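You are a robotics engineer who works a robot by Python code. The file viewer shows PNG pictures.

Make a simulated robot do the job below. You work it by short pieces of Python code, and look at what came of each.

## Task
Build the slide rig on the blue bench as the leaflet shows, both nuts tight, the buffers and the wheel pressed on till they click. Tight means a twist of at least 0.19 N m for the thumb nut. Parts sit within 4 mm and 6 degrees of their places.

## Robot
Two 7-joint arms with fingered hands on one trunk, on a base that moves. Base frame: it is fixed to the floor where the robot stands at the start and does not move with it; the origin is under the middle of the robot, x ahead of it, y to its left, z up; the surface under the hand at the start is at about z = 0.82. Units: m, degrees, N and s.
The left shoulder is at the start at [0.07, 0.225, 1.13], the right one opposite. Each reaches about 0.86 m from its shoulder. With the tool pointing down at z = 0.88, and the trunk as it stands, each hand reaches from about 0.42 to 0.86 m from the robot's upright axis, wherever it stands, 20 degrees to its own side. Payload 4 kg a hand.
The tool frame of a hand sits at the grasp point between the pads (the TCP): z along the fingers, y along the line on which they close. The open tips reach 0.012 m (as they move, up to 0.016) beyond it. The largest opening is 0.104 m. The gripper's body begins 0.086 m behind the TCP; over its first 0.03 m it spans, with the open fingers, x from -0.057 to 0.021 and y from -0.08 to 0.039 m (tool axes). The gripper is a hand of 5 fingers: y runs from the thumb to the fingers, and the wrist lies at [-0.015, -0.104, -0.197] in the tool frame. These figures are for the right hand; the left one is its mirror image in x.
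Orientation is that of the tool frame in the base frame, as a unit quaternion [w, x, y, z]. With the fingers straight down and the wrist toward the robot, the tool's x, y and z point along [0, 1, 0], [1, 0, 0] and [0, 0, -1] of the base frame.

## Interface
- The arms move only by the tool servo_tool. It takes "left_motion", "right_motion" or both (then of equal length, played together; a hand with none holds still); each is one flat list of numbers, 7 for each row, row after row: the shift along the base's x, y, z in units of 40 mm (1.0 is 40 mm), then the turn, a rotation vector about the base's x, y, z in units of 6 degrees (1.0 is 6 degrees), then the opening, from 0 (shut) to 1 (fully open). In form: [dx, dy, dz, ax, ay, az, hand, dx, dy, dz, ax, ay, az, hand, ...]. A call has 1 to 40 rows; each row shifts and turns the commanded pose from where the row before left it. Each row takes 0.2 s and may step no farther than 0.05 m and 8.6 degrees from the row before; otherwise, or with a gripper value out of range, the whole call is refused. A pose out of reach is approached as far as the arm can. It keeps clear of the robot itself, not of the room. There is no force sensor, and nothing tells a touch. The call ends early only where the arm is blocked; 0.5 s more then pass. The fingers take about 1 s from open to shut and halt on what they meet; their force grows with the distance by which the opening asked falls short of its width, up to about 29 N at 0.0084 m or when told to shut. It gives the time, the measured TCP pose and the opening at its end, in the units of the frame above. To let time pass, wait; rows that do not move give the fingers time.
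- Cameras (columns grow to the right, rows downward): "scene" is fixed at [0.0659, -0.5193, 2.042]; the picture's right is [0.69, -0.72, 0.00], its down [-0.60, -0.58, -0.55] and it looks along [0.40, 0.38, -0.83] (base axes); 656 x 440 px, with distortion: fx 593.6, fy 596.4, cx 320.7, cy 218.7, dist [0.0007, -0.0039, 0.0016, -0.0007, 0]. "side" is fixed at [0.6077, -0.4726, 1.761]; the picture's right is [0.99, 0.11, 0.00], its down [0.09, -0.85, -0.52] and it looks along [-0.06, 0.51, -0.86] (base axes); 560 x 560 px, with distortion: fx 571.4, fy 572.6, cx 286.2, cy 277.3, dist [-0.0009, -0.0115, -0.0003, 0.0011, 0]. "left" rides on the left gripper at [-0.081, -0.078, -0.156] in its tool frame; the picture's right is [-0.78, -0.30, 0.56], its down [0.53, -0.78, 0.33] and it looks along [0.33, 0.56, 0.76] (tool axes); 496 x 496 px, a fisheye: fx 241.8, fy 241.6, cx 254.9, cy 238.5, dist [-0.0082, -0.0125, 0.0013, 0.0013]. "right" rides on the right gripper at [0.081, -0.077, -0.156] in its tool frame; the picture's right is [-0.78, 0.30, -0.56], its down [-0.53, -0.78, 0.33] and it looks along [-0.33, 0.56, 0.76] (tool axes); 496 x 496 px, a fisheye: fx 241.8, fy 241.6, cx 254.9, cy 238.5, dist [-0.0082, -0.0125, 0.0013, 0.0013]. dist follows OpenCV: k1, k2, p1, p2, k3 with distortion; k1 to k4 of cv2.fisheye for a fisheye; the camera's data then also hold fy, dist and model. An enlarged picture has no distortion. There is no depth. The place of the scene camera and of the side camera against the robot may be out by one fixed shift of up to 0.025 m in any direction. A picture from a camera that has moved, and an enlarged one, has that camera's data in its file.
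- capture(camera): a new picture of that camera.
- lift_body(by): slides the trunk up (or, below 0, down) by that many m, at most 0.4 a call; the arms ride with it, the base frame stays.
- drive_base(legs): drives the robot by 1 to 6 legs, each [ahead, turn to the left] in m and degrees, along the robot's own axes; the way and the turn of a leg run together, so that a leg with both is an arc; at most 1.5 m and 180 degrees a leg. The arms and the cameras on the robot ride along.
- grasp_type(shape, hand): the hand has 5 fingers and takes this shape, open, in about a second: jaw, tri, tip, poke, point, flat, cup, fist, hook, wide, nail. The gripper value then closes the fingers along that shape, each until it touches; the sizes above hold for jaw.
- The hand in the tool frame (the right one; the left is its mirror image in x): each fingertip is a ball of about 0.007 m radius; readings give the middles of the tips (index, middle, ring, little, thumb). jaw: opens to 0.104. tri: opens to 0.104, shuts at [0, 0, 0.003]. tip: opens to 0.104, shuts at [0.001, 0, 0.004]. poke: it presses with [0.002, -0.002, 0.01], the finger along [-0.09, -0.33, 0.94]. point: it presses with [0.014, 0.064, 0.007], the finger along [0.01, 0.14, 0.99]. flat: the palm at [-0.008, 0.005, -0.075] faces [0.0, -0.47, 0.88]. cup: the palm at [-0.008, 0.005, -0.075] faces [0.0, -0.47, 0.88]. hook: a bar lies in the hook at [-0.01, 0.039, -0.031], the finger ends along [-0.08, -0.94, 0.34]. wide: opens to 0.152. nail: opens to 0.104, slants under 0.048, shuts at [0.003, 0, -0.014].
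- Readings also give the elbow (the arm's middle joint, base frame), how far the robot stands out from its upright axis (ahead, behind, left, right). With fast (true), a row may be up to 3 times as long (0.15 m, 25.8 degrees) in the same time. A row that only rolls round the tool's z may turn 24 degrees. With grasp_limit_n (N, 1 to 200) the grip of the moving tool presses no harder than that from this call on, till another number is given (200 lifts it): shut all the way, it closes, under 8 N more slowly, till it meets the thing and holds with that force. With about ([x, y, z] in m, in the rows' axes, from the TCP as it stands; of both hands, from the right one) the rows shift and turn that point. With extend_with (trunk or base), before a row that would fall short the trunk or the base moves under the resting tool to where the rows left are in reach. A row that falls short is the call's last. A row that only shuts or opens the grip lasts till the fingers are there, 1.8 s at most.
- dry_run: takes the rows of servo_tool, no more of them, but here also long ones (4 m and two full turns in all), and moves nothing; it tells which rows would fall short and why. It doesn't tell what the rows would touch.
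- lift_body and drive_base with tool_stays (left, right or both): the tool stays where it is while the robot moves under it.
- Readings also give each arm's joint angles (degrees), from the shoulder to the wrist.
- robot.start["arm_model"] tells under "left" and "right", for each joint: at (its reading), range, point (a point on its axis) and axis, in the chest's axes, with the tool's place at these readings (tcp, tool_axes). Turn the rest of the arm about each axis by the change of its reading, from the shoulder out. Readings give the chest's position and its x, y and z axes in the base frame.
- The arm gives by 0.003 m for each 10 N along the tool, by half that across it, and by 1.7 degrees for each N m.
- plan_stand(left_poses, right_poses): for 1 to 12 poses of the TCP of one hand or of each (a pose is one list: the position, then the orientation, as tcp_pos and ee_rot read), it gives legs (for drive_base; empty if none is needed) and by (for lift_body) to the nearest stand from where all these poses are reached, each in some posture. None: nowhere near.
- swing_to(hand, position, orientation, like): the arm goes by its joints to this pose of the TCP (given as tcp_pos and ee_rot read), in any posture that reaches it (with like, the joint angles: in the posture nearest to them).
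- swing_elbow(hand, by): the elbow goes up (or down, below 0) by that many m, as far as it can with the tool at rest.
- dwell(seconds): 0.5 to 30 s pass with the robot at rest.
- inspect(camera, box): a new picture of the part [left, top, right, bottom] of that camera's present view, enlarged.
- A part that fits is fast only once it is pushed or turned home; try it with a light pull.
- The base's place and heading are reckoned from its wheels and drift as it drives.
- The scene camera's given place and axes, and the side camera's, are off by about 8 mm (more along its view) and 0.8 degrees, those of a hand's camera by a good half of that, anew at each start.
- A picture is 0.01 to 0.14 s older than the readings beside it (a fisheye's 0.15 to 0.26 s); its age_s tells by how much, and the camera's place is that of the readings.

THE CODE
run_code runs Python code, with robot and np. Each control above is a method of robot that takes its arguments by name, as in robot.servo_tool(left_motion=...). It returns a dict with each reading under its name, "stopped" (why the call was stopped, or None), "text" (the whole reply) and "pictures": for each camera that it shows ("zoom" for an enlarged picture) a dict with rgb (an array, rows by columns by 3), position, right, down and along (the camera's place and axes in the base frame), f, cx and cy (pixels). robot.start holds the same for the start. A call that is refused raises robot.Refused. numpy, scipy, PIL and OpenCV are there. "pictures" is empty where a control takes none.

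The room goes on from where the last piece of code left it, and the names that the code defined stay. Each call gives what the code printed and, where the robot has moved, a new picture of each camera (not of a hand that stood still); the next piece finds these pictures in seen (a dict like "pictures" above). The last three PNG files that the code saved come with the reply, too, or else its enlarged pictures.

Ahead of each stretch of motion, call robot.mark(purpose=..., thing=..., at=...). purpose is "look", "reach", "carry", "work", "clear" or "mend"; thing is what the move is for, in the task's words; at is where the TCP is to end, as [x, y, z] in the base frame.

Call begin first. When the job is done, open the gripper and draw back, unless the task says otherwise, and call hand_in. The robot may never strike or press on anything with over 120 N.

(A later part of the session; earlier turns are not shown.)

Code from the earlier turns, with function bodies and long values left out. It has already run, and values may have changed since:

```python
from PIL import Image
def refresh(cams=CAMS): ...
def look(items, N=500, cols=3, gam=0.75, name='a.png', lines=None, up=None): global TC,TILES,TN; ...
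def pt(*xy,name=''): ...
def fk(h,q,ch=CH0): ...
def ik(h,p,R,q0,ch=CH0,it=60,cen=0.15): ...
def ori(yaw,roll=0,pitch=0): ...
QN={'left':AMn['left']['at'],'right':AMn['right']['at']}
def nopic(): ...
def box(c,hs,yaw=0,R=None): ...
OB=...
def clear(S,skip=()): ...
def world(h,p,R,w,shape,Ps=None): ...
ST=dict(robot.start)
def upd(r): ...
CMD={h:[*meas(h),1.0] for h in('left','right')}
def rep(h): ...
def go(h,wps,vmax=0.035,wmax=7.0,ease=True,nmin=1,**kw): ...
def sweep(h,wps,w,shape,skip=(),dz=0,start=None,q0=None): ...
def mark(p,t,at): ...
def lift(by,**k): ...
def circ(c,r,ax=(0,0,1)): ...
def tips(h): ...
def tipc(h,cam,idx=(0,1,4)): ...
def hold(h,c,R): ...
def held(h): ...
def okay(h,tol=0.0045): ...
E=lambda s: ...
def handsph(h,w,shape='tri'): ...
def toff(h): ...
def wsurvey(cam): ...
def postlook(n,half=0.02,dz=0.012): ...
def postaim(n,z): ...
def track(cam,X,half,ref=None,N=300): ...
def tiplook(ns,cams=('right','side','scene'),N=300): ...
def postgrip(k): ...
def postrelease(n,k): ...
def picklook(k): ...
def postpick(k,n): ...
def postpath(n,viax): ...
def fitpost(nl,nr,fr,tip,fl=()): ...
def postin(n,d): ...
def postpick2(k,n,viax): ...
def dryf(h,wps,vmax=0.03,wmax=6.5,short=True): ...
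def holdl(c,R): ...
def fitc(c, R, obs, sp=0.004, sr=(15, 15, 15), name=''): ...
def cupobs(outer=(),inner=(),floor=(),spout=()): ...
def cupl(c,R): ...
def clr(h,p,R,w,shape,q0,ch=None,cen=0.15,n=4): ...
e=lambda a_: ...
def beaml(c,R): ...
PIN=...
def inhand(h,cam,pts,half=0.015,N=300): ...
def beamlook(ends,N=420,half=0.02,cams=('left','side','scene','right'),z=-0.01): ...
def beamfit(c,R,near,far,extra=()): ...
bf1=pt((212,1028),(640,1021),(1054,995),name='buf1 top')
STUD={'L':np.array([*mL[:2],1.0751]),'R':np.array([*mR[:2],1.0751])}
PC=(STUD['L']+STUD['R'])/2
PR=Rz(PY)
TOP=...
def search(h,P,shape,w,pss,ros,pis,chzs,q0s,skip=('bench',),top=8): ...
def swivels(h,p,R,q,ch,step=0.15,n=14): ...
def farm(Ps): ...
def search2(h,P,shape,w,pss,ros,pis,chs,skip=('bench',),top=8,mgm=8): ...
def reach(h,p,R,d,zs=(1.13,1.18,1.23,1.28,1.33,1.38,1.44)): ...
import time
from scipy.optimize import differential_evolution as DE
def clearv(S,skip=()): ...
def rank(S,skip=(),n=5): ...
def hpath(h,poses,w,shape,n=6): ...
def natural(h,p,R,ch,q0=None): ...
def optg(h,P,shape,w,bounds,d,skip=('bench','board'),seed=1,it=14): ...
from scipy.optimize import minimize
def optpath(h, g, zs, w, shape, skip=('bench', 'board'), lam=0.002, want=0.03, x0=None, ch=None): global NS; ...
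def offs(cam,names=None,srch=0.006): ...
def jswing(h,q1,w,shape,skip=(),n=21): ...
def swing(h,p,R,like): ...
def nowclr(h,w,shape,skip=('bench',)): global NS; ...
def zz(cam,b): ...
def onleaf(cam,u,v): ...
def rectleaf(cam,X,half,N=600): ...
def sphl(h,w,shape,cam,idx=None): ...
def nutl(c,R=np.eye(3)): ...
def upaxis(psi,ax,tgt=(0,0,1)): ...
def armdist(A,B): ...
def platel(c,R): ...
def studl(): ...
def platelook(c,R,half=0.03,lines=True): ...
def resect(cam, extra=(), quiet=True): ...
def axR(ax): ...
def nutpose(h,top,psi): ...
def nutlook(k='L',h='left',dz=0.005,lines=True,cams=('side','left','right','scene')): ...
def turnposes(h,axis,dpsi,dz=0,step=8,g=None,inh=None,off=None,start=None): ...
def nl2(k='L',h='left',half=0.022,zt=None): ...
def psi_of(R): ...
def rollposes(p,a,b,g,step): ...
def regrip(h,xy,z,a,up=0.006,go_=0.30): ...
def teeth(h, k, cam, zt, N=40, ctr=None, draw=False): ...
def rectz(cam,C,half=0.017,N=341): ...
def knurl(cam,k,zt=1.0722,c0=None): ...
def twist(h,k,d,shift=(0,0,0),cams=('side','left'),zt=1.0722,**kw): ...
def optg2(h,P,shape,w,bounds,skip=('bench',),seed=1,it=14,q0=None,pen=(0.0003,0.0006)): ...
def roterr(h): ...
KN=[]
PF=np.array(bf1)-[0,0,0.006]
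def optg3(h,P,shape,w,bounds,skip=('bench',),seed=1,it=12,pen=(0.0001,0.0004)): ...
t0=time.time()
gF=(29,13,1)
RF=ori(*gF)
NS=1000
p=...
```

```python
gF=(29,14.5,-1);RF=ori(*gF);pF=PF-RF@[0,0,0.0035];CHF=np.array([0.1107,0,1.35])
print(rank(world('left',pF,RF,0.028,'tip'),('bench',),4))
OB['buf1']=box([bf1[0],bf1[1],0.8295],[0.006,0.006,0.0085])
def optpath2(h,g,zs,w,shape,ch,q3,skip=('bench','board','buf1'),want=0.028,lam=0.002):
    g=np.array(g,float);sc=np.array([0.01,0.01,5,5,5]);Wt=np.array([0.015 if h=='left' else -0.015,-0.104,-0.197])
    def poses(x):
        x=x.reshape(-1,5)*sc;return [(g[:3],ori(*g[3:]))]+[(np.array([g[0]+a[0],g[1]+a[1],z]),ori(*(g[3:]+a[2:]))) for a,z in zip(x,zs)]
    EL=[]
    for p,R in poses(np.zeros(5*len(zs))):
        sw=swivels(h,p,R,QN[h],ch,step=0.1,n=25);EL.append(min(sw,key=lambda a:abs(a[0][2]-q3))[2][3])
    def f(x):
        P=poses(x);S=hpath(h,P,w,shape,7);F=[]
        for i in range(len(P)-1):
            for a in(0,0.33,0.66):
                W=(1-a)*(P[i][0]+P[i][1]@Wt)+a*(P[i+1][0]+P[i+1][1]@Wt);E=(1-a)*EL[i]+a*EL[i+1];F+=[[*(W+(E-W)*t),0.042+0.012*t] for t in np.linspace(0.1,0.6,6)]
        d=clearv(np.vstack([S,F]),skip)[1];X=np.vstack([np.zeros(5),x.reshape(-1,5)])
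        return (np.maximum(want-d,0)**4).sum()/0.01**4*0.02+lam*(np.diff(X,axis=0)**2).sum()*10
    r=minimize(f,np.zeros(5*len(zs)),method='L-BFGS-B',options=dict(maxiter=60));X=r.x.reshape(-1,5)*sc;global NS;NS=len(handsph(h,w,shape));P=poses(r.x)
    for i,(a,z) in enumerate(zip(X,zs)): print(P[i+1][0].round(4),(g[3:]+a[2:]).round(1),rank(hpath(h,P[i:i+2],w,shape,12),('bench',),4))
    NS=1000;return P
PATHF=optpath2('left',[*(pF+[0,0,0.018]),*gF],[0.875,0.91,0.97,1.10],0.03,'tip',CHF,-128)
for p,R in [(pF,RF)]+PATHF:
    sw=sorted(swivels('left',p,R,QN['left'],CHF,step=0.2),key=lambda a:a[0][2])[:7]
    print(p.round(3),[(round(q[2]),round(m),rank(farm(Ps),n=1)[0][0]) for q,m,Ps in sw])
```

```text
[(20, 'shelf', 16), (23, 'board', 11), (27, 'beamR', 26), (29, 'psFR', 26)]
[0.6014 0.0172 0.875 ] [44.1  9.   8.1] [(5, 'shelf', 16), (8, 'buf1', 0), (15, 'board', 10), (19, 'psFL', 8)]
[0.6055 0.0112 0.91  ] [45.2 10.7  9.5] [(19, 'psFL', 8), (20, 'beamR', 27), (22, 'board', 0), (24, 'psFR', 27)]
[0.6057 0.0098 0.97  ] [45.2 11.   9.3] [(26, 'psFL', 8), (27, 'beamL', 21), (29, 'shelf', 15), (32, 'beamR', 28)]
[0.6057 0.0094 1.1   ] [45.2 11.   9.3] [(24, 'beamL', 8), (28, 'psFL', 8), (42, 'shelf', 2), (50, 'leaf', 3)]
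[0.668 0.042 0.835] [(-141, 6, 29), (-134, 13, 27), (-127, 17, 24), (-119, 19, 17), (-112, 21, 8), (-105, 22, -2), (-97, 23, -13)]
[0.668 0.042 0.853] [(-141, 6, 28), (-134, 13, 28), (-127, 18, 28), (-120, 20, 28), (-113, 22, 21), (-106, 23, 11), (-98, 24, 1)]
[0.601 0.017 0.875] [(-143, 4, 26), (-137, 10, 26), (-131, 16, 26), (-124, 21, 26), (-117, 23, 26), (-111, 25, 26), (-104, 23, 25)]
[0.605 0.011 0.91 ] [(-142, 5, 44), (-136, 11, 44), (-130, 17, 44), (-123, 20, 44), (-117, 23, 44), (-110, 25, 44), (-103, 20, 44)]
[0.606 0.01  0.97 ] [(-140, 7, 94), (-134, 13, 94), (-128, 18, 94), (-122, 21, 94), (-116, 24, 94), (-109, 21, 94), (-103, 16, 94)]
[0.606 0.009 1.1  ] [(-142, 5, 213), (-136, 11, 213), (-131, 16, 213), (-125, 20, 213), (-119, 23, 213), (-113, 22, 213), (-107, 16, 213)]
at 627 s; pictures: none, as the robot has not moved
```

```python
def optpath3(h,g,zs,w,shape,ch,q3,wants,skip=('bench',),lam=0.002):
    g=np.array(g,float);sc=np.array([0.01,0.01,5,5,5]);Wt=np.array([0.015 if h=='left' else -0.015,-0.104,-0.197])
    ks=[k for k in OB if k not in skip];wv=np.array([wants.get(k,wants['*']) for k in ks])[:,None];wt=(0.025/wv)**4
    def poses(x):
        x=x.reshape(-1,5)*sc;return [(g[:3],ori(*g[3:]))]+[(np.array([g[0]+a[0],g[1]+a[1],z]),ori(*(g[3:]+a[2:]))) for a,z in zip(x,zs)]
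    EL=[min(swivels(h,p,R,QN[h],ch,step=0.1,n=25),key=lambda a:abs(a[0][2]-q3))[2][3] for p,R in poses(np.zeros(5*len(zs)))]
    def f(x):
        P=poses(x);S=hpath(h,P,w,shape,6);F=[]
        for i in range(len(P)-1):
            for a in(0,0.5):
                W=(1-a)*(P[i][0]+P[i][1]@Wt)+a*(P[i+1][0]+P[i+1][1]@Wt);E=(1-a)*EL[i]+a*EL[i+1];F+=[[*(W+(E-W)*t),0.042+0.012*t] for t in np.linspace(0.1,0.6,6)]
        d=clearv(np.vstack([S,F]),skip)[1];X=np.vstack([np.zeros(5),x.reshape(-1,5)])
        return (wt*np.maximum(wv-d,0)**4).sum()/0.01**4*0.02+lam*(np.diff(X,axis=0)**2).sum()*10
    best=None
    for s in(1,-1):
        x0=np.array([[-0.5,1.2*s,0,0,0],[-2,1.8*s,1,0,0.5],[-4,0.5*s,2,-0.5,1.2]]+[[-6,-2.8,3,-0.8,2]]*(len(zs)-3)).ravel()
        r=minimize(f,x0,method='L-BFGS-B',options=dict(maxiter=50))
        if best is None or r.fun<best.fun: best=r
    X=best.x.reshape(-1,5)*sc;global NS;NS=len(handsph(h,w,shape));P=poses(best.x)
    for i,(a,z) in enumerate(zip(X,zs)): print(P[i+1][0].round(4),(g[3:]+a[2:]).round(1),rank(hpath(h,P[i:i+2],w,shape,12),('bench',),4))
    NS=1000;return P
OB['buf1']=box([bf1[0],bf1[1],0.8295],[0.007,0.007,0.0085],29)
t0=time.time();PATHF=optpath3('left',[*pF,*gF],[0.841,0.851,0.868,0.90,0.97,1.10],0.032,'tip',CHF,-128,{'*':0.027,'buf1':0.008,'board':0.015});print(time.time()-t0)
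```

```text
[0.6597 0.054  0.841 ] [32.1 10.2 -2.1] [(7, 'buf1', 0), (14, 'board', 10), (20, 'shelf', 27), (27, 'beamR', 26)]
[0.6518 0.0518 0.851 ] [39.6  5.2 -1.4] [(6, 'buf1', 0), (11, 'board', 10), (18, 'shelf', 15), (24, 'psFL', 22)]
[0.6324 0.0343 0.868 ] [44.2  5.3 -0.4] [(7, 'buf1', 0), (10, 'board', 10), (17, 'shelf', 15), (22, 'psFL', 9)]
[0.6267 0.0257 0.9   ] [46.   5.5 -0.6] [(19, 'shelf', 15), (19, 'board', 10), (20, 'buf1', 0), (21, 'psFL', 8)]
[0.6267 0.0216 0.97  ] [46.   6.3 -1.3] [(21, 'shelf', 3), (22, 'psFL', 8), (23, 'beamR', 27), (24, 'beamL', 21)]
[0.6271 0.021  1.1   ] [46.   6.5 -1.4] [(21, 'beamL', 8), (26, 'psFL', 8), (29, 'shelf', 2), (37, 'leaf', 2)]
52.036550998687744
at 627 s; pictures: none, as the robot has not moved
```

```python
p=CMD['right'][0]
wr=[(np.array([0.53,-0.18,1.11]),ori(10),0.35),(np.array([0.60,-0.26,1.08]),ori(60,0,-5),0.5),(np.array([0.62,-0.27,1.03]),ori(80,0,-8),0.55)]
sweep('right',wr,0.05,'tri')
if dryf('right',wr): go('right',wr,vmax=0.03,wmax=8)
mark('reach','buffer',pF)
lift(-0.085,tool_stays='both')
upd(robot.grasp_type(shape='tip',hand='left'));CMD['left'][2]=1.0;rep('left')
CH=np.array(ST['chest position']);pv,Rv=PATHF[-1];pv=np.array([pv[0],pv[1],1.125])
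qv=min(swivels('left',pv,Rv,QN['left'],CH,step=0.08,n=30),key=lambda a:abs(a[0][2]+128));print(qv[0].round(0),qv[1]);jswing('left',qv[0],0.104,'tip')
```

```text
sweep right clear (0.017, 'nutR', 12, 0) margin 6 err 0.0 q [ 27.  44. -28.  80.  93. -75. -75.]
21 every row is in reach
t=630.6 right tcp [ 0.621  -0.2703  1.0305] err mm [ 1.  -0.3  0.5] rot [ 0.2 -0.   0.1] w 0.0559 q [ 22  37 -14  80  83 -84 -75] chest z 1.435
chest 1.435 -> 1.3497
t=633.2 left tcp [0.4703 0.2622 1.0394] err mm [ 0.3  2.2 -0.6] rot [0.1 0.  0.2] w 0.0975 q [  91   85 -117  120  123  -42  -72] chest z 1.35
[ 118.   -5. -128.   92.   94.  -83.  131.] 18.389166175636248
swing worst (-0.010073531014398077, 'beamL', 1, np.float64(0.6))
[[0.471, 0.262, 1.04], [0.481, 0.22, 1.046], [0.503, 0.179, 1.061], [0.536, 0.131, 1.076], [0.58, 0.079, 1.093], [0.627, 0.021, 1.125]]
at 633 s; pictures: scene, right, left, side
```

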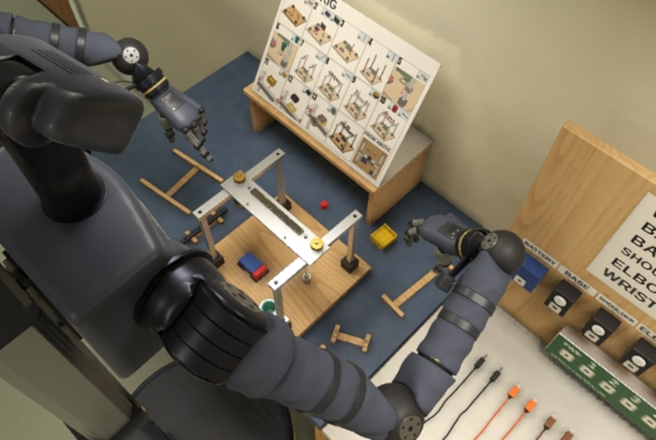

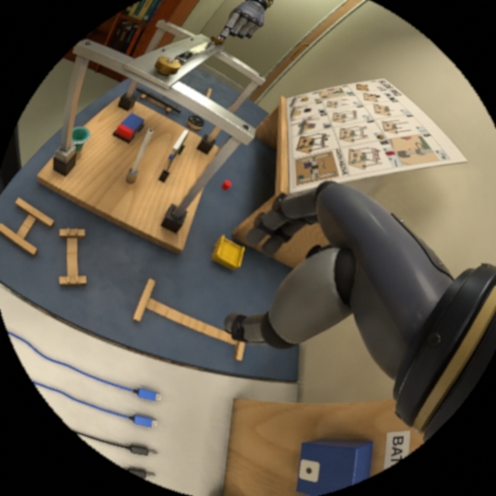

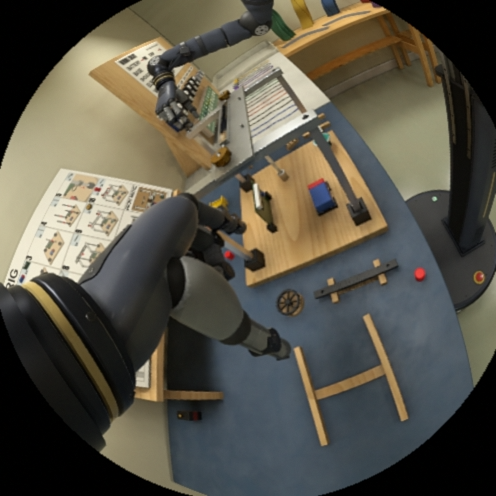

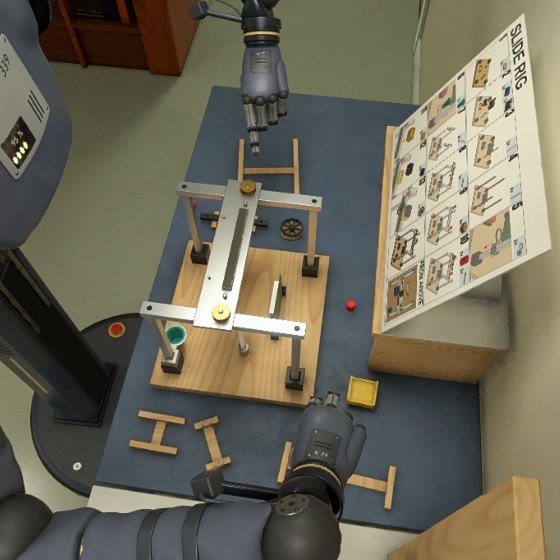

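```python
wl=[(np.array([0.50,0.235,1.12]),ori(-62,3,-5),0.6),(np.array([0.56,0.16,1.15]),ori(-25,5,-2),0.31)]
sweep('left',wl,0.08,'tip')
if dryf('left',wl): go('left',wl,vmax=0.032,wmax=8)
jswing('left',qv[0],0.032,'tip')
```

```text
sweep left clear (0.07, 'top', 1, 0) margin 7 err 0.0 q [ 77.  59. -77. 136.  53. -75.  52.]
11 every row is in reach
t=637.7 left tcp [0.5585 0.1604 1.1501] err mm [-1.5  0.4  0.1] rot [ 0.2 -0.3  0.2] w 0.0331 q [ 102   59 -105  136   54  -64   61] chest z 1.3516
swing worst (0.05057774526145976, 'beamL', 0, np.float64(0.5))
[[0.557, 0.16, 1.151], [0.571, 0.13, 1.133], [0.584, 0.102, 1.121], [0.598, 0.076, 1.116], [0.612, 0.05, 1.117], [0.625, 0.021, 1.127]]
at 638 s; pictures: scene, left, side
```

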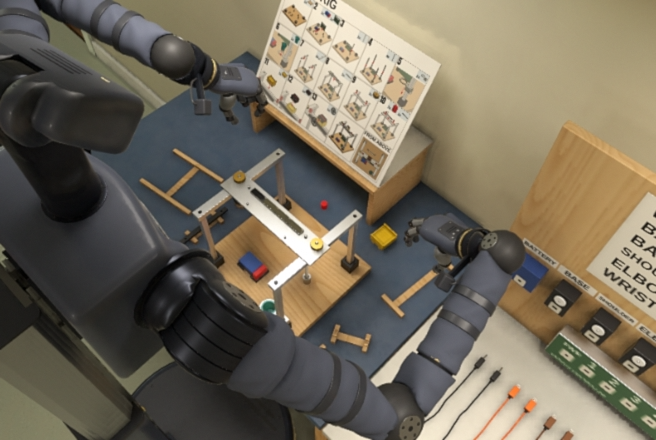

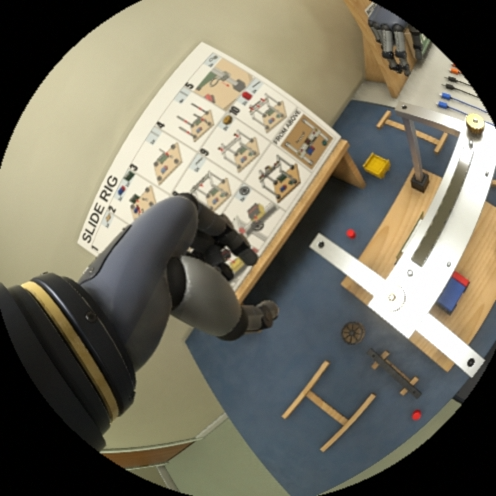

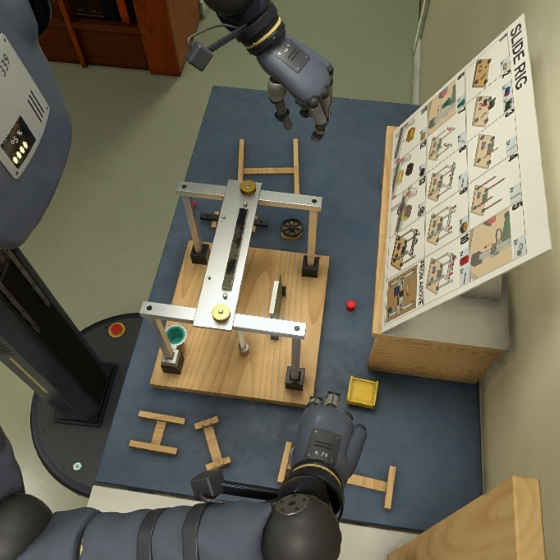

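```python
refresh();resect('left');resect('right');nopic();nopic()
FE={'bL':(-0.0833,0,0.0085),'bR':(0.0833,0,0.0085),'rL':(-0.0557,-0.0293,0.006),'rR':(0.0557,-0.0293,0.006)}
look([(c,PC+PR@FE[k],0.015) for c in('side','scene','left','right') for k in FE],N=400,cols=4,lines=[[PC+PR@FE[k]] for k in FE])
```

```text
left resect n 12 d [-0.47  0.62  0.52 -0.01  0.28 -0.09] rms 0.06
right resect n 17 d [-1.54  1.67 -0.7   0.05  0.05 -0.05] rms 0.03
at 638 s; pictures: n.png, a.png
```

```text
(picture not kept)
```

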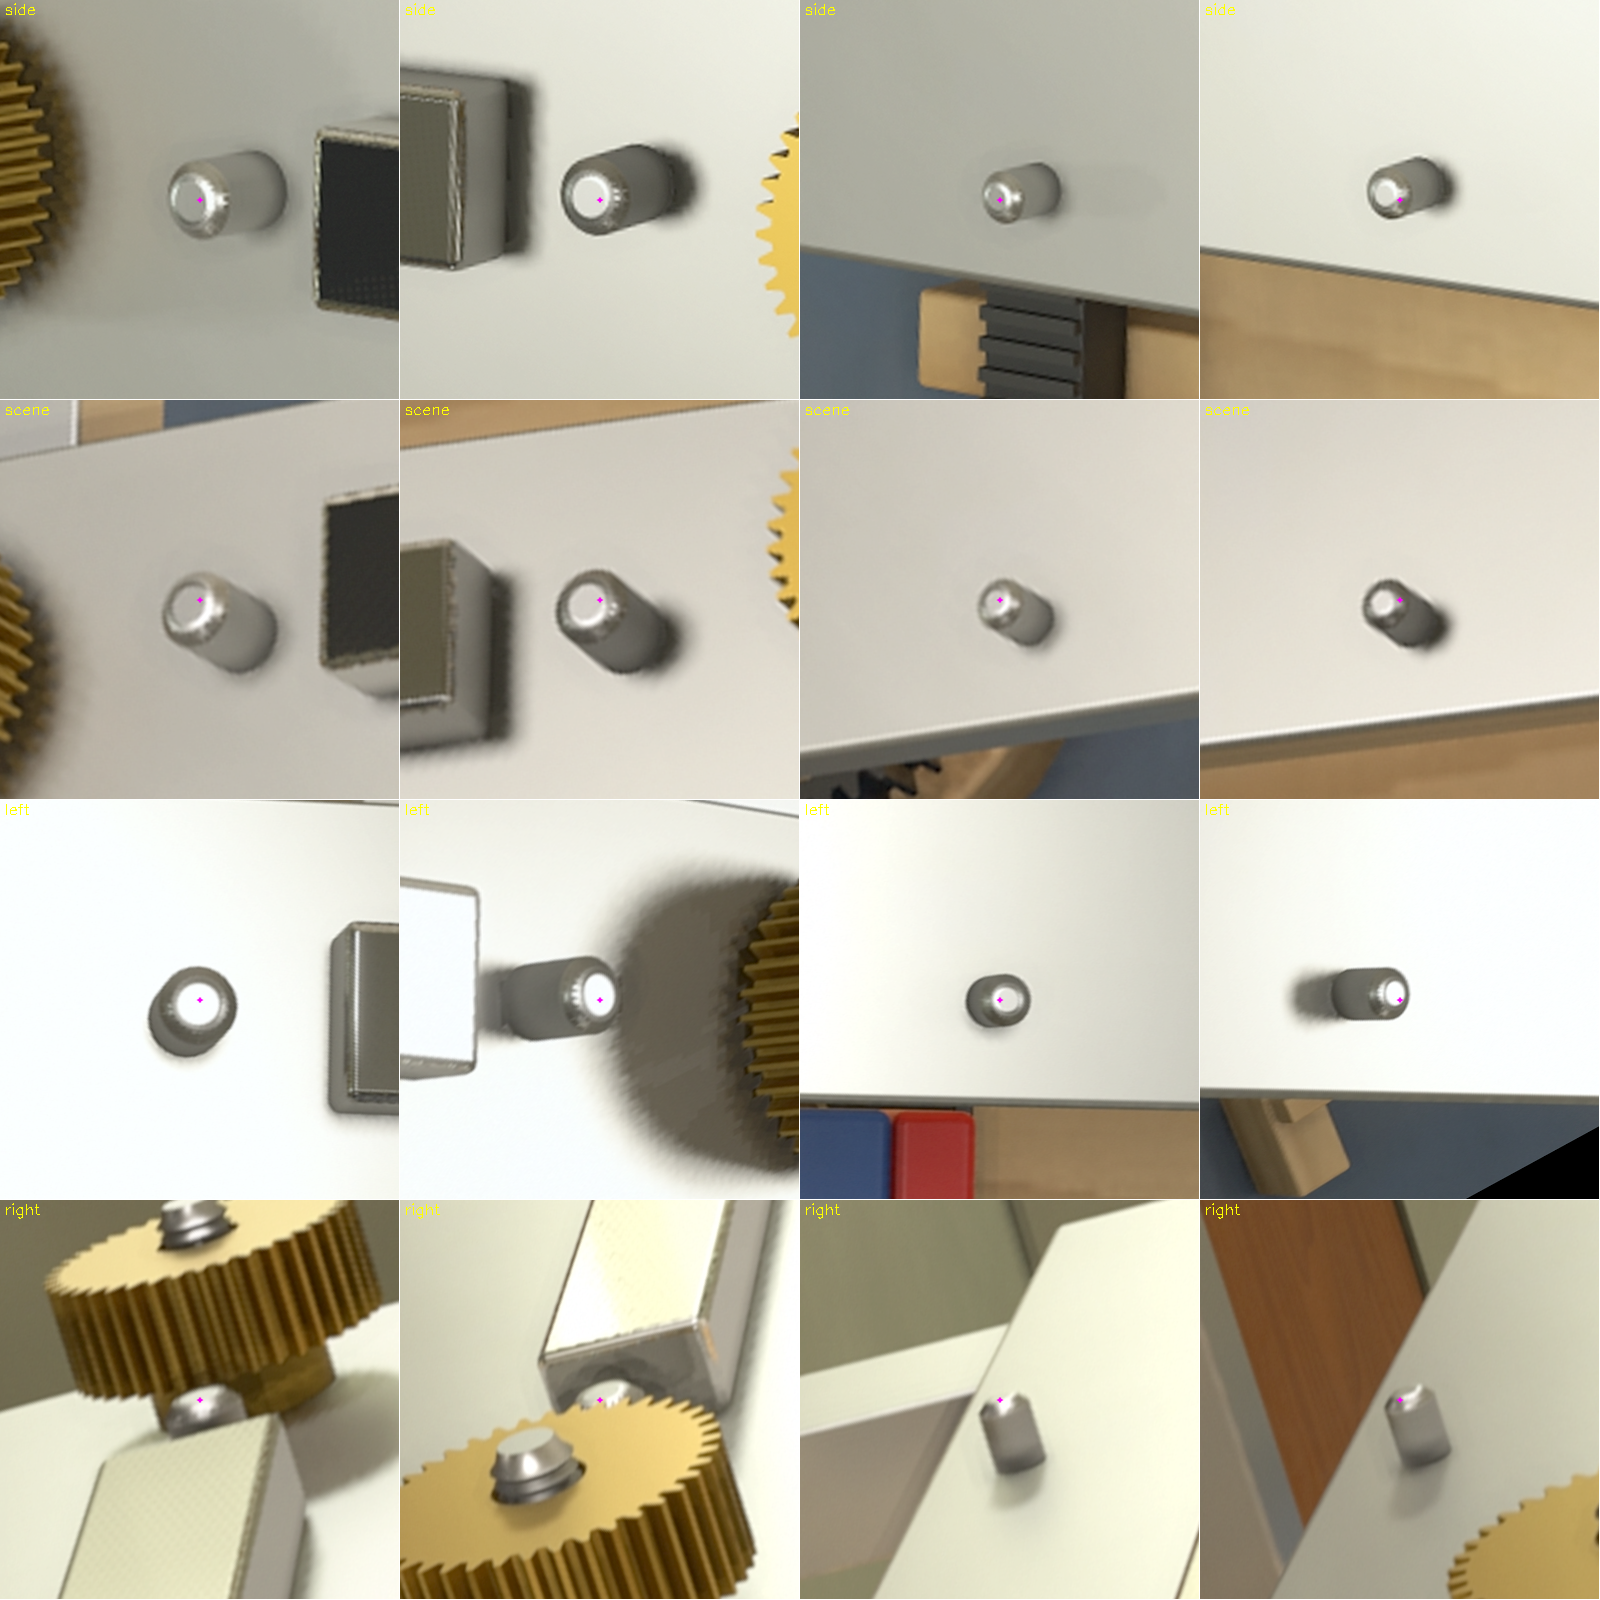

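```python
PN={}
PN['bL']=pt((190,200),(189,605),(199,1003),(198,1391),name='bL')
PN['bR']=pt((589,197),(587,604),(598,993),(602,1387),name='bR')
PN['rL']=pt((995,199),(995,601),(1005,999),(1003,1397),name='rL')
PN['rR']=pt((1385,193),(1382,602),(1395,993),(1408,1390),name='rR')
swing('left',pv,Rv,qv[0]);okay('left')
go('left',[(PATHF[5][0],PATHF[5][1],0.31),(PATHF[4][0]+[0,0,0.02],PATHF[4][1],0.31)],vmax=0.022)
nowclr('left',0.032,'tip')
def predict(h,wps,w,shape,q3=None):
    q=np.array(ST[h+'_joint angles']);ch=np.array(ST['chest position'])
    for p,R,g in wps:
        q,err,mg,Ps=ik(h,p,R,q,ch,it=25,cen=0);print(p.round(3),q.round(0),rank(farm(Ps),n=2))
predict('left',[(p,R,0) for p,R in PATHF[3::-1]],0.032,'tip')
```

```text
bL [0.4786 0.079  1.0667] err [0.2 0.4 0.3 0.2]
bR [ 0.4747 -0.0872  1.0666] err [0.1 0.5 0.3 0.2]
rL [0.4489 0.0518 1.0639] err [0.2 0.3 0.3 0.3]
rR [ 0.4463 -0.0585  1.0639] err [0.1 0.5 0.4 0.2]
t=640.1 left tcp [0.6271 0.0205 1.1247] err mm [ 0.  -0.5 -0.3] rot [ 0.1  0.  -0. ] w 0.0314 q [ 104    3 -112   92   79  -99  130] chest z 1.3502
t=642.8 left tcp [0.627  0.0251 0.9209] err mm [ 0.3 -0.6  0.9] rot [ 0.2  0.  -0.3] w 0.0314 q [  79    0 -119   79   59  -89  134] chest z 1.3477
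hand [(21, 'shelf', 3), (23, 'psFL', 8), (28, 'beamR', 27), (31, 'psFR', 27)] forearm [(42, 'beamR', 0), (44, 'top', 0)] elbow [0.5017, 0.2078, 1.2752]
[0.632 0.034 0.868] [  73.   -1. -122.   72.   54.  -83.  133.] [(20, 'top', 1), (26, 'beamR', 0)]
[0.652 0.052 0.851] [  72.    1. -124.   69.   51.  -78.  129.] [(20, 'top', 2), (22, 'beamL', 3)]
[0.66  0.054 0.841] [  72.   -1. -126.   65.   50.  -75.  120.] [(19, 'beamL', 3), (19, 'top', 3)]
[0.668 0.042 0.835] [  70.   -6. -126.   56.   53.  -75.  111.] [(24, 'top', 3), (25, 'beamL', 4)]
at 643 s; pictures: scene, left, side
```

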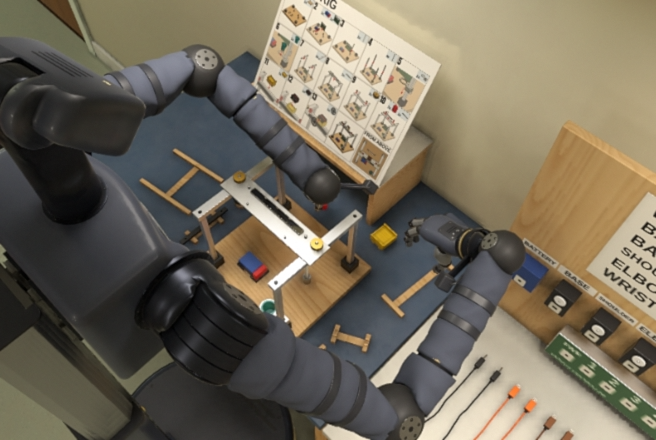

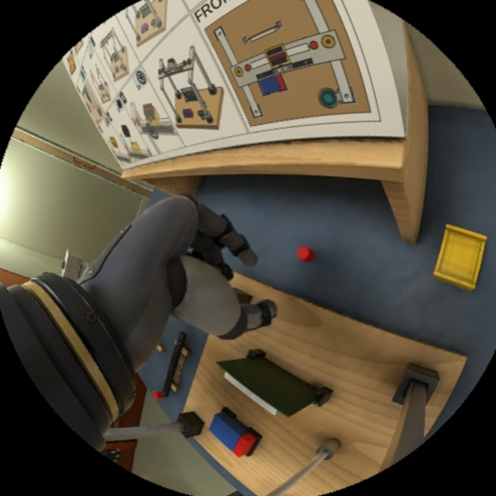

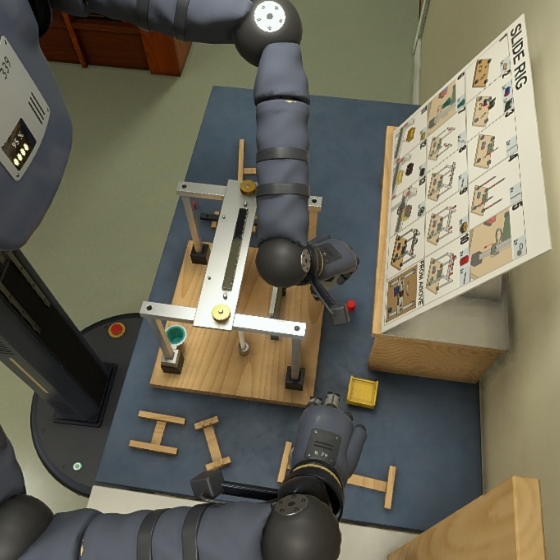

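```python
go('left',[(PATHF[4][0],PATHF[4][1],0.31),(PATHF[3][0],PATHF[3][1],0.31)],vmax=0.015);nowclr('left',0.032,'tip')
p_,R_,Ps_,As_=fk('left',np.array(ST['left_joint angles']),np.array(ST['chest position']))
if clear(farm(Ps_))[0]>0.012:
    go('left',[(PATHF[2][0],PATHF[2][1],0.31)],vmax=0.012,wmax=3);nowclr('left',0.032,'tip')
refresh();resect('left');resect('right');nopic();nopic()
def bufl(c,R=np.eye(3)): return circ(c,0.008,R[:,2])+circ(c-R[:,2]*0.017,0.008,R[:,2])
look([('left',bf1,0.04),('right',bf1,0.04),('right',[0.56,0.04,1.04],0.1),('side',[0.6,0.0,1.0],0.12)],N=600,cols=2,lines=bufl(bf1)+tipc('left','left',(0,4)));toff('left')
```

```text
t=644.2 left tcp [0.6319 0.0342 0.8676] err mm [-0.5 -0.1 -0.4] rot [ 0.4  0.  -0.1] w 0.0314 q [  71    0 -119   71   51  -85  131] chest z 1.3479
hand [(19, 'board', 10), (20, 'buf1', 0), (21, 'shelf', 15), (22, 'top', 26)] forearm [(19, 'top', 1), (24, 'rail', 2)] elbow [0.4906, 0.2079, 1.2331]
t=645.7 left tcp [0.6534 0.0502 0.8503] err mm [ 1.6 -1.6 -0.7] rot [0.2 0.1 0.2] w 0.0314 q [  68    3 -117   69   44  -82  125] chest z 1.3478
hand [(6, 'buf1', 0), (12, 'board', 10), (18, 'shelf', 15), (26, 'psFL', 22)] forearm [(16, 'nutL', 4), (16, 'beamL', 3)] elbow [0.4839, 0.2251, 1.2187]
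left resect n 2 d [-0.56  0.49 -0.14 -0.    0.01  0.07] rms 0.05
right resect n 17 d [-1.24  0.93 -0.6   0.05  0.05 -0.07] rms 0.03
left true-cmd [ 0.6 -0.7 -0.1] read-cmd [ 1.6 -1.6 -0.7]
at 646 s; pictures: scene, left, side, n.png, a.png
```

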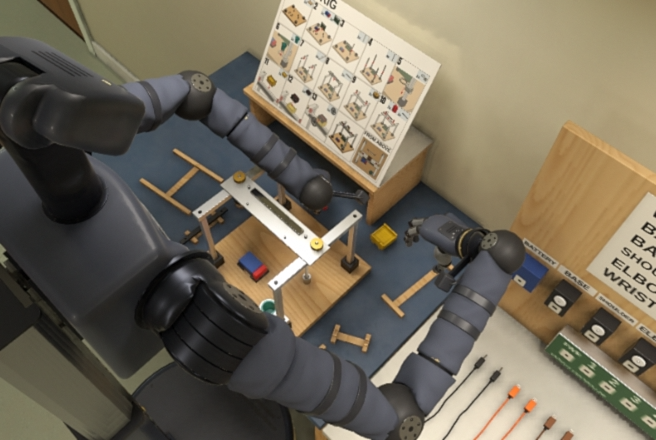

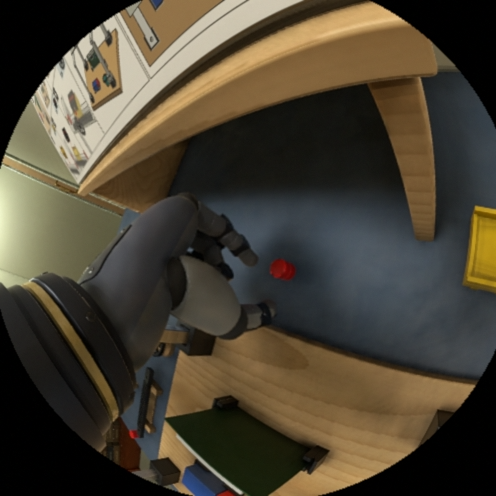

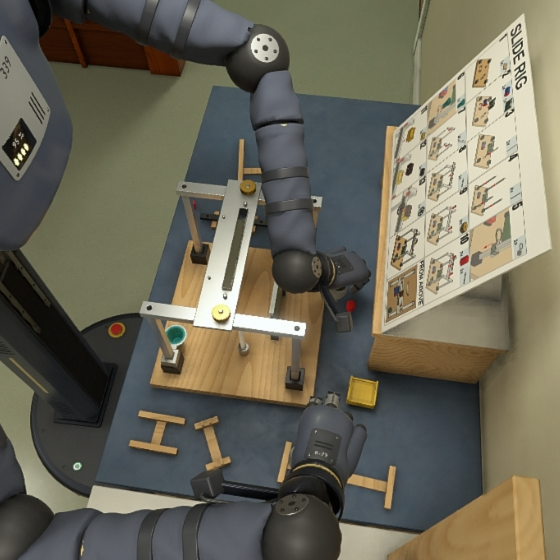

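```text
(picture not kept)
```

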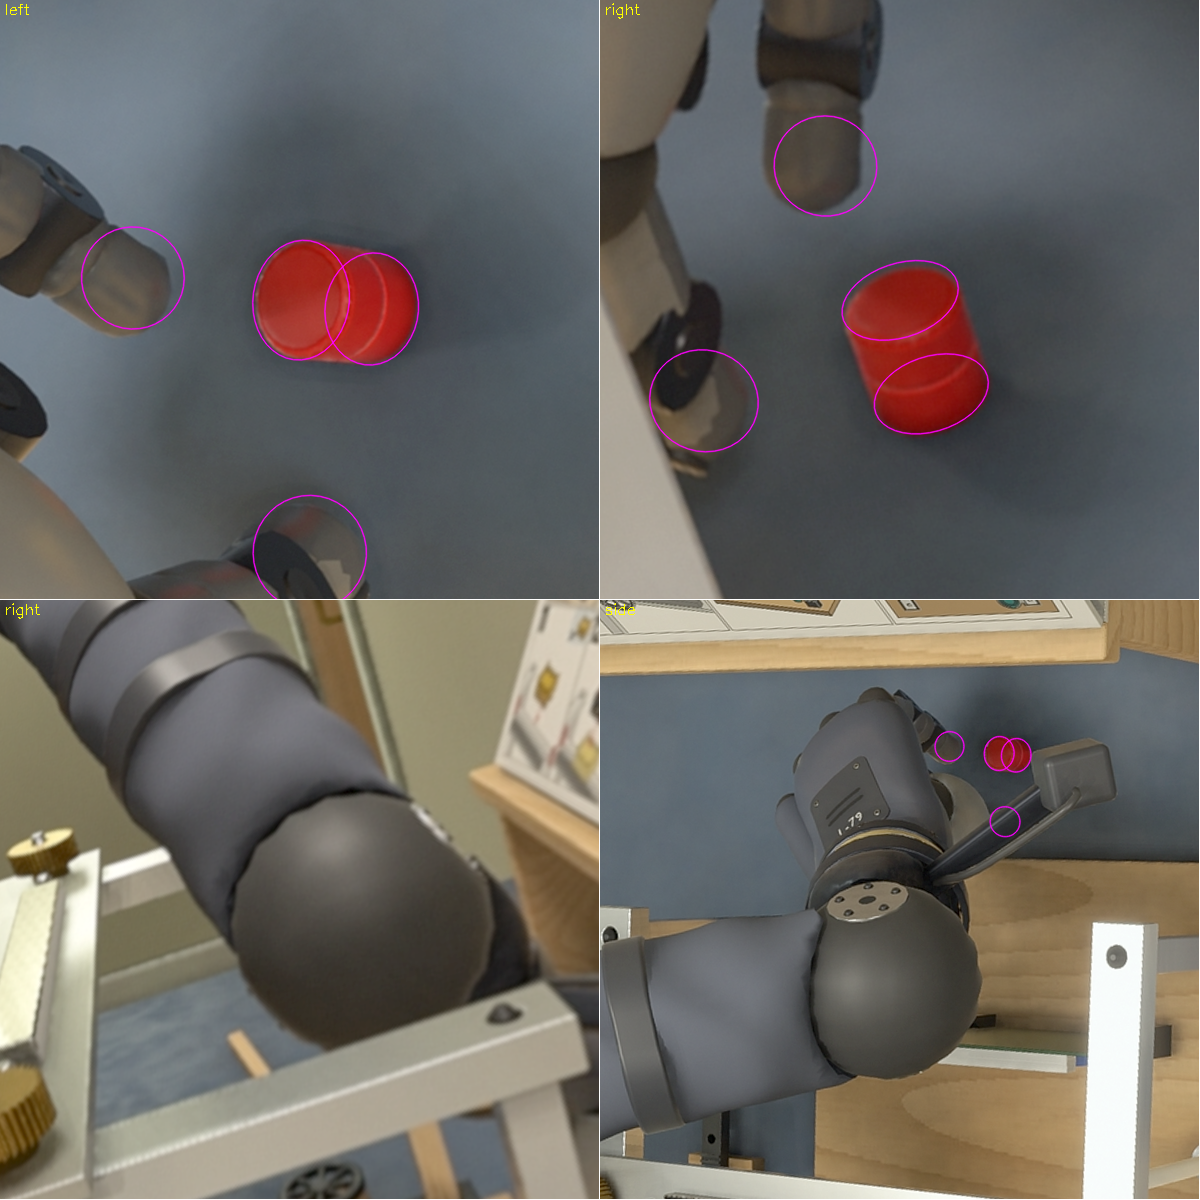

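```python
o=np.array([0.0006,-0.0005,0])
go('left',[(PATHF[1][0]-o,PATHF[1][1],0.30),(pF-o,RF,0.28)],vmax=0.009,wmax=3);okay('left');nowclr('left',0.029,'tip')
refresh();resect('right');nopic();nopic();print(tips('left')[[0,4]],ST['left_fingertips'])
look([('left',bf1-[0,0,0.006],0.03),('right',bf1-[0,0,0.006],0.03),('side',bf1-[0,0,0.006],0.03)],N=600,lines=bufl(bf1)+[tips('left')[[0,4]]])
```

```text
t=647.6 left tcp [0.6682 0.0425 0.8351] err mm [ 0.6 -0.4 -0.2] rot [-0.2  0.   0.2] w 0.0296 q [  65   -3 -116   56   43  -79  106] chest z 1.3487
hand [(7, 'buf1', 10), (20, 'shelf', 27), (23, 'board', 11), (28, 'beamR', 26)] forearm [(13, 'nutL', 5), (15, 'beamL', 4)] elbow [0.4758, 0.1929, 1.1991]
right resect n 17 d [-1.34  0.56 -0.9   0.03  0.07 -0.1 ] rms 0.03
[[0.6873 0.0543 0.8315]
 [0.648  0.0318 0.8312]] [[0.0001, 0.0224, 0.0041], [0.0089, -0.0045, -0.0472], [0.0246, -0.0076, -0.0562], [0.0369, -0.0075, -0.0617], [-0.0005, -0.0229, 0.0035]]
at 648 s; pictures: scene, left, side, n.png, a.png
```

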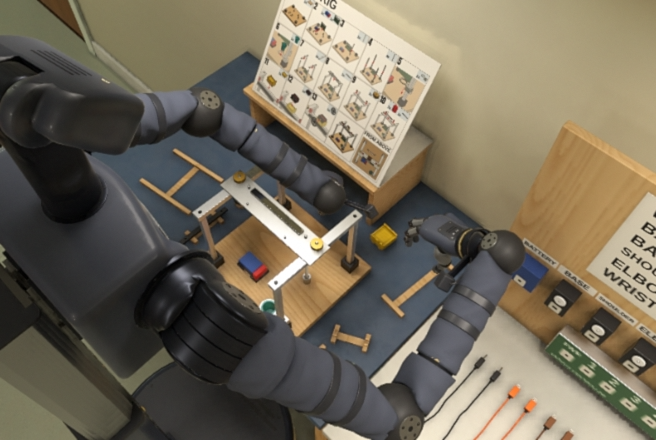

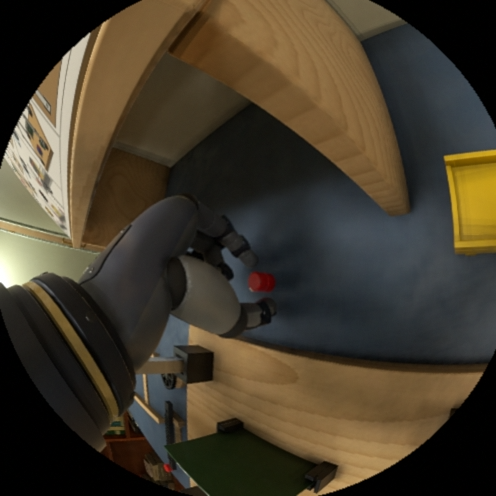

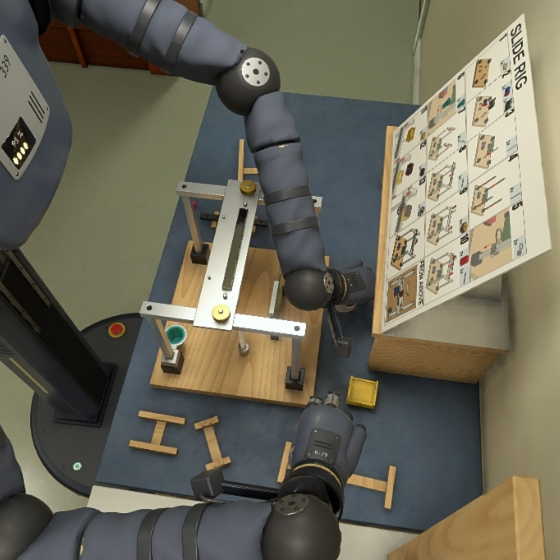

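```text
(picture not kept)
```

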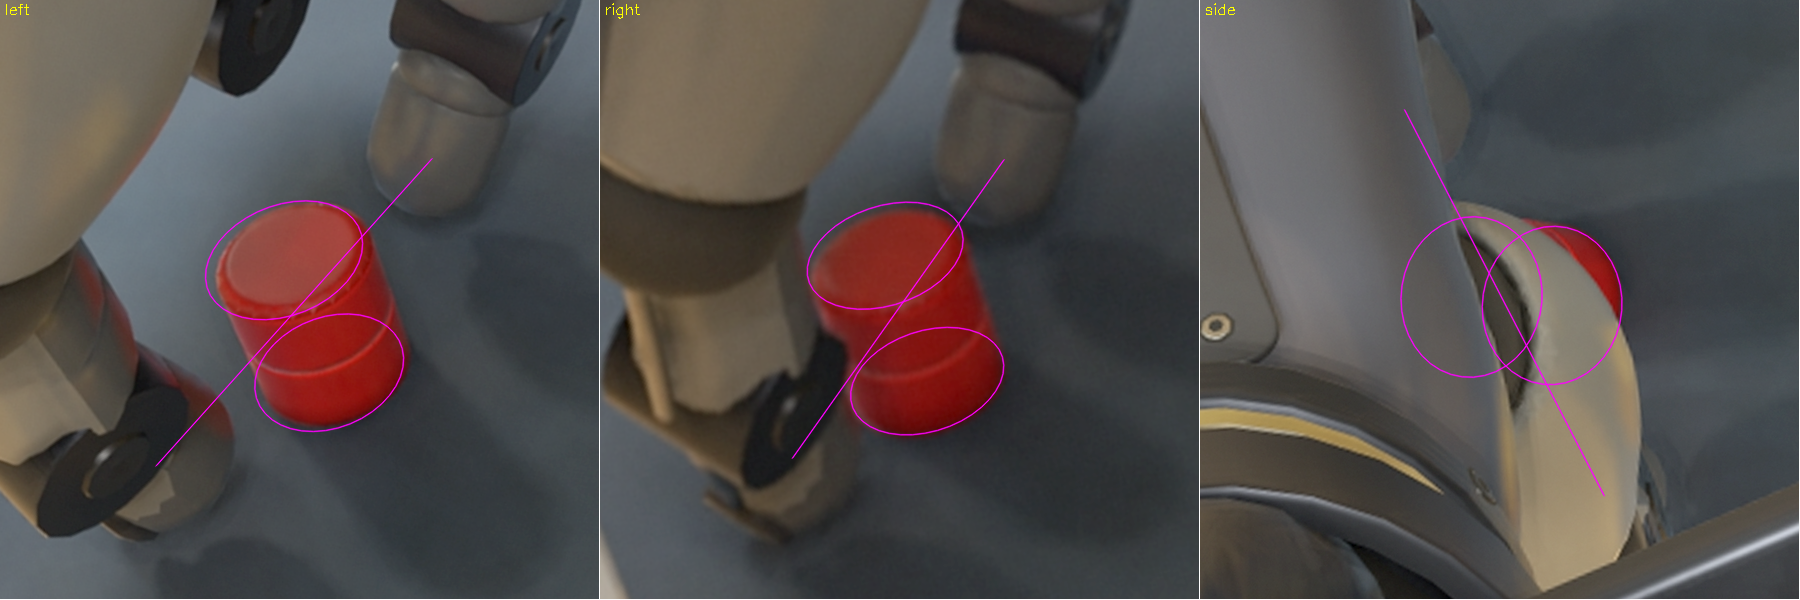

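```python
go('left',[(None,None,0.0)],grasp_limit_n=4);print(ST['left_fingertips'])
OB.pop('buf1');hold('left',bf1,np.eye(3))
mark('carry','buffer',PN['bR']+[0,0,0.005])
go('left',[(pF+[-0.003,0.003,0.008],None,None),(PATHF[2][0]+[0,-0.003,0.002],PATHF[2][1],None)],vmax=0.01,wmax=3);nowclr('left',0.014,'tip')
p_,R_,Ps_,As_=fk('left',np.array(ST['left_joint angles']),np.array(ST['chest position']))
if clear(farm(Ps_))[0]>0.006:
    go('left',[(PATHF[3][0],PATHF[3][1],None),(PATHF[4][0],PATHF[4][1],None)],vmax=0.014,wmax=3);nowclr('left',0.014,'tip')
refresh();nopic();nopic();c,Rn=held('left')
look([('left',c,0.03),('right',c,0.03),('side',c,0.03)],N=600,lines=bufl(c,Rn))
```

```text
t=649.1 left tcp [0.6682 0.0426 0.8349] err mm [ 0.6 -0.3 -0.4] rot [-0.2  0.   0.2] w 0.0109 q [  65   -3 -116   56   43  -79  106] chest z 1.3487
[[-0.0016, 0.0127, 0.0036], [0.0091, -0.0032, -0.052], [0.0249, -0.0074, -0.0606], [0.0359, -0.008, -0.066], [-0.0001, -0.0139, 0.0037]]
t=651.1 left tcp [0.6513 0.0478 0.8523] err mm [-0.5 -1.  -0.7] rot [-0.3  0.  -0. ] w 0.0109 q [  64    5 -109   69   37  -85  121] chest z 1.3476
hand [(17, 'shelf', 15), (17, 'board', 10), (26, 'psFL', 22), (32, 'top', 26)] forearm [(7, 'nutL', 4), (10, 'beamL', 4)] elbow [0.4763, 0.2326, 1.1986]
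t=652.9 left tcp [0.6281 0.0259 0.9007] err mm [1.4 0.2 0.7] rot [-0.2  0.   0.2] w 0.0109 q [  66    3 -104   76   42  -96  127] chest z 1.3491
hand [(21, 'shelf', 15), (23, 'psFL', 8), (25, 'beamR', 28), (29, 'psFR', 28)] forearm [(28, 'beamR', 0), (31, 'psFR', 0)] elbow [0.4833, 0.2272, 1.2129]
at 653 s; pictures: scene, left, side, n.png, a.png
```

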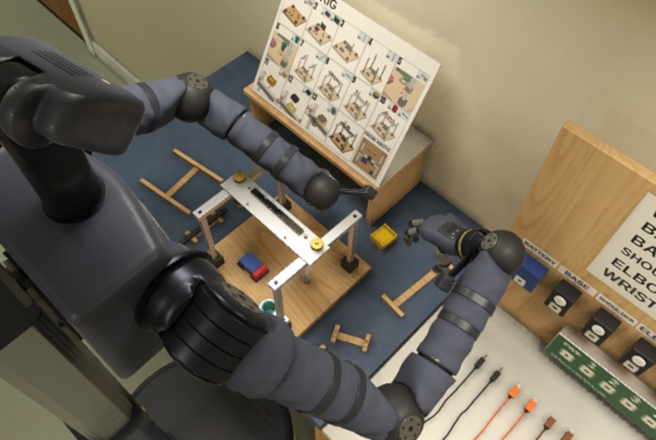

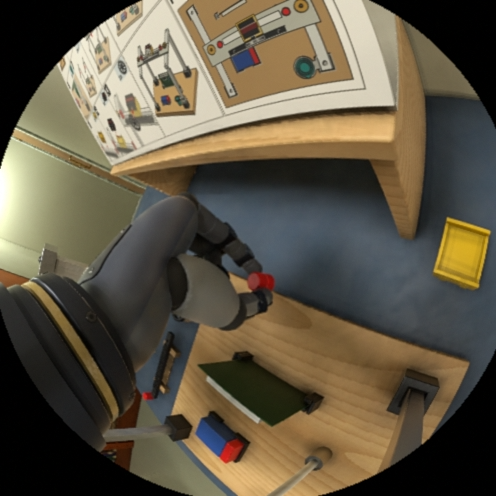

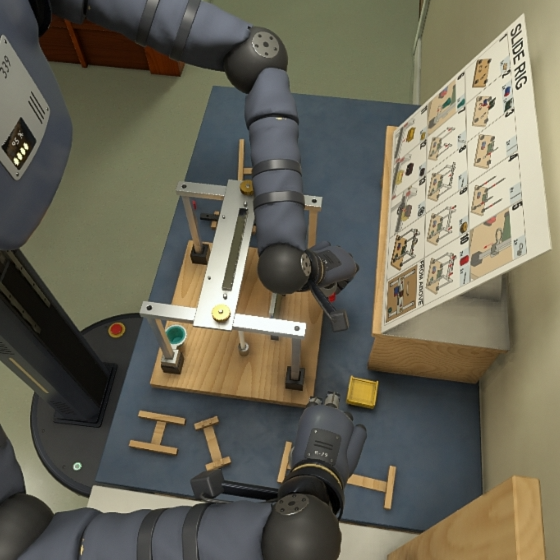

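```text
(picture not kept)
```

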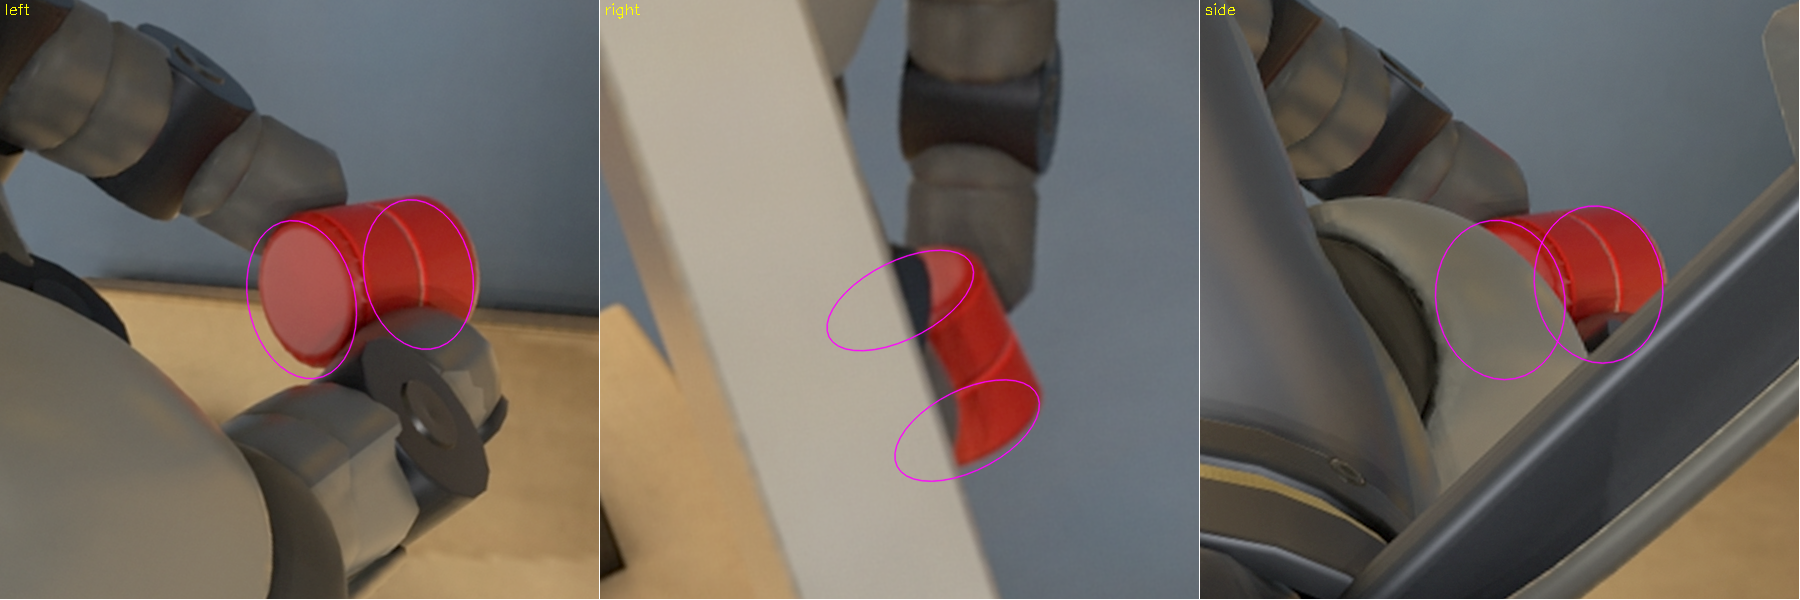

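```python
print(OB.keys() if isinstance(OB,dict) else OB)
for psi in [-30,0,15,30,45,60]:
    p,R=nutpose('left',PN['bR']+[0,0,0.008],psi)
    print(psi,p,rank(world('left',p,R,0.012,'tip'),(),4))
```

```text
dict_keys(['bench', 'wall', 'shelf', 'legR', 'legL', 'leaf', 'stand', 'board', 'sFL', 'sFR', 'sNL', 'sNR', 'bat', 'rodS', 'rodrest', 'pcb', 'rod', 'psFR', 'psNR', 'psFL', 'psNL', 'carr', 'hold', 'beamR', 'studR', 'beamL', 'studL', 'top', 'rail', 'nutL', 'plrest', 'nutR'])
-30 [ 0.4743 -0.0871  1.072 ] [(-3, 'rail', 0), (-1, 'nutR', 1), (3, 'top', 0), (8, 'studR', 1)]
0 [ 0.4743 -0.0873  1.072 ] [(-1, 'rail', 0), (3, 'top', 0), (5, 'nutR', 1), (15, 'beamR', 0)]
15 [ 0.4744 -0.0874  1.072 ] [(-1, 'rail', 0), (3, 'top', 0), (5, 'nutR', 11), (15, 'studR', 11)]
30 [ 0.4745 -0.0875  1.072 ] [(-2, 'rail', 10), (3, 'top', 0), (3, 'nutR', 11), (11, 'studR', 11)]
45 [ 0.4745 -0.0875  1.072 ] [(-3, 'rail', 0), (1, 'nutR', 10), (3, 'top', 0), (8, 'studR', 11)]
60 [ 0.4746 -0.0876  1.072 ] [(-4, 'rail', 0), (-1, 'nutR', 10), (3, 'top', 0), (6, 'studR', 11)]
at 653 s; pictures: none, as the robot has not moved
```

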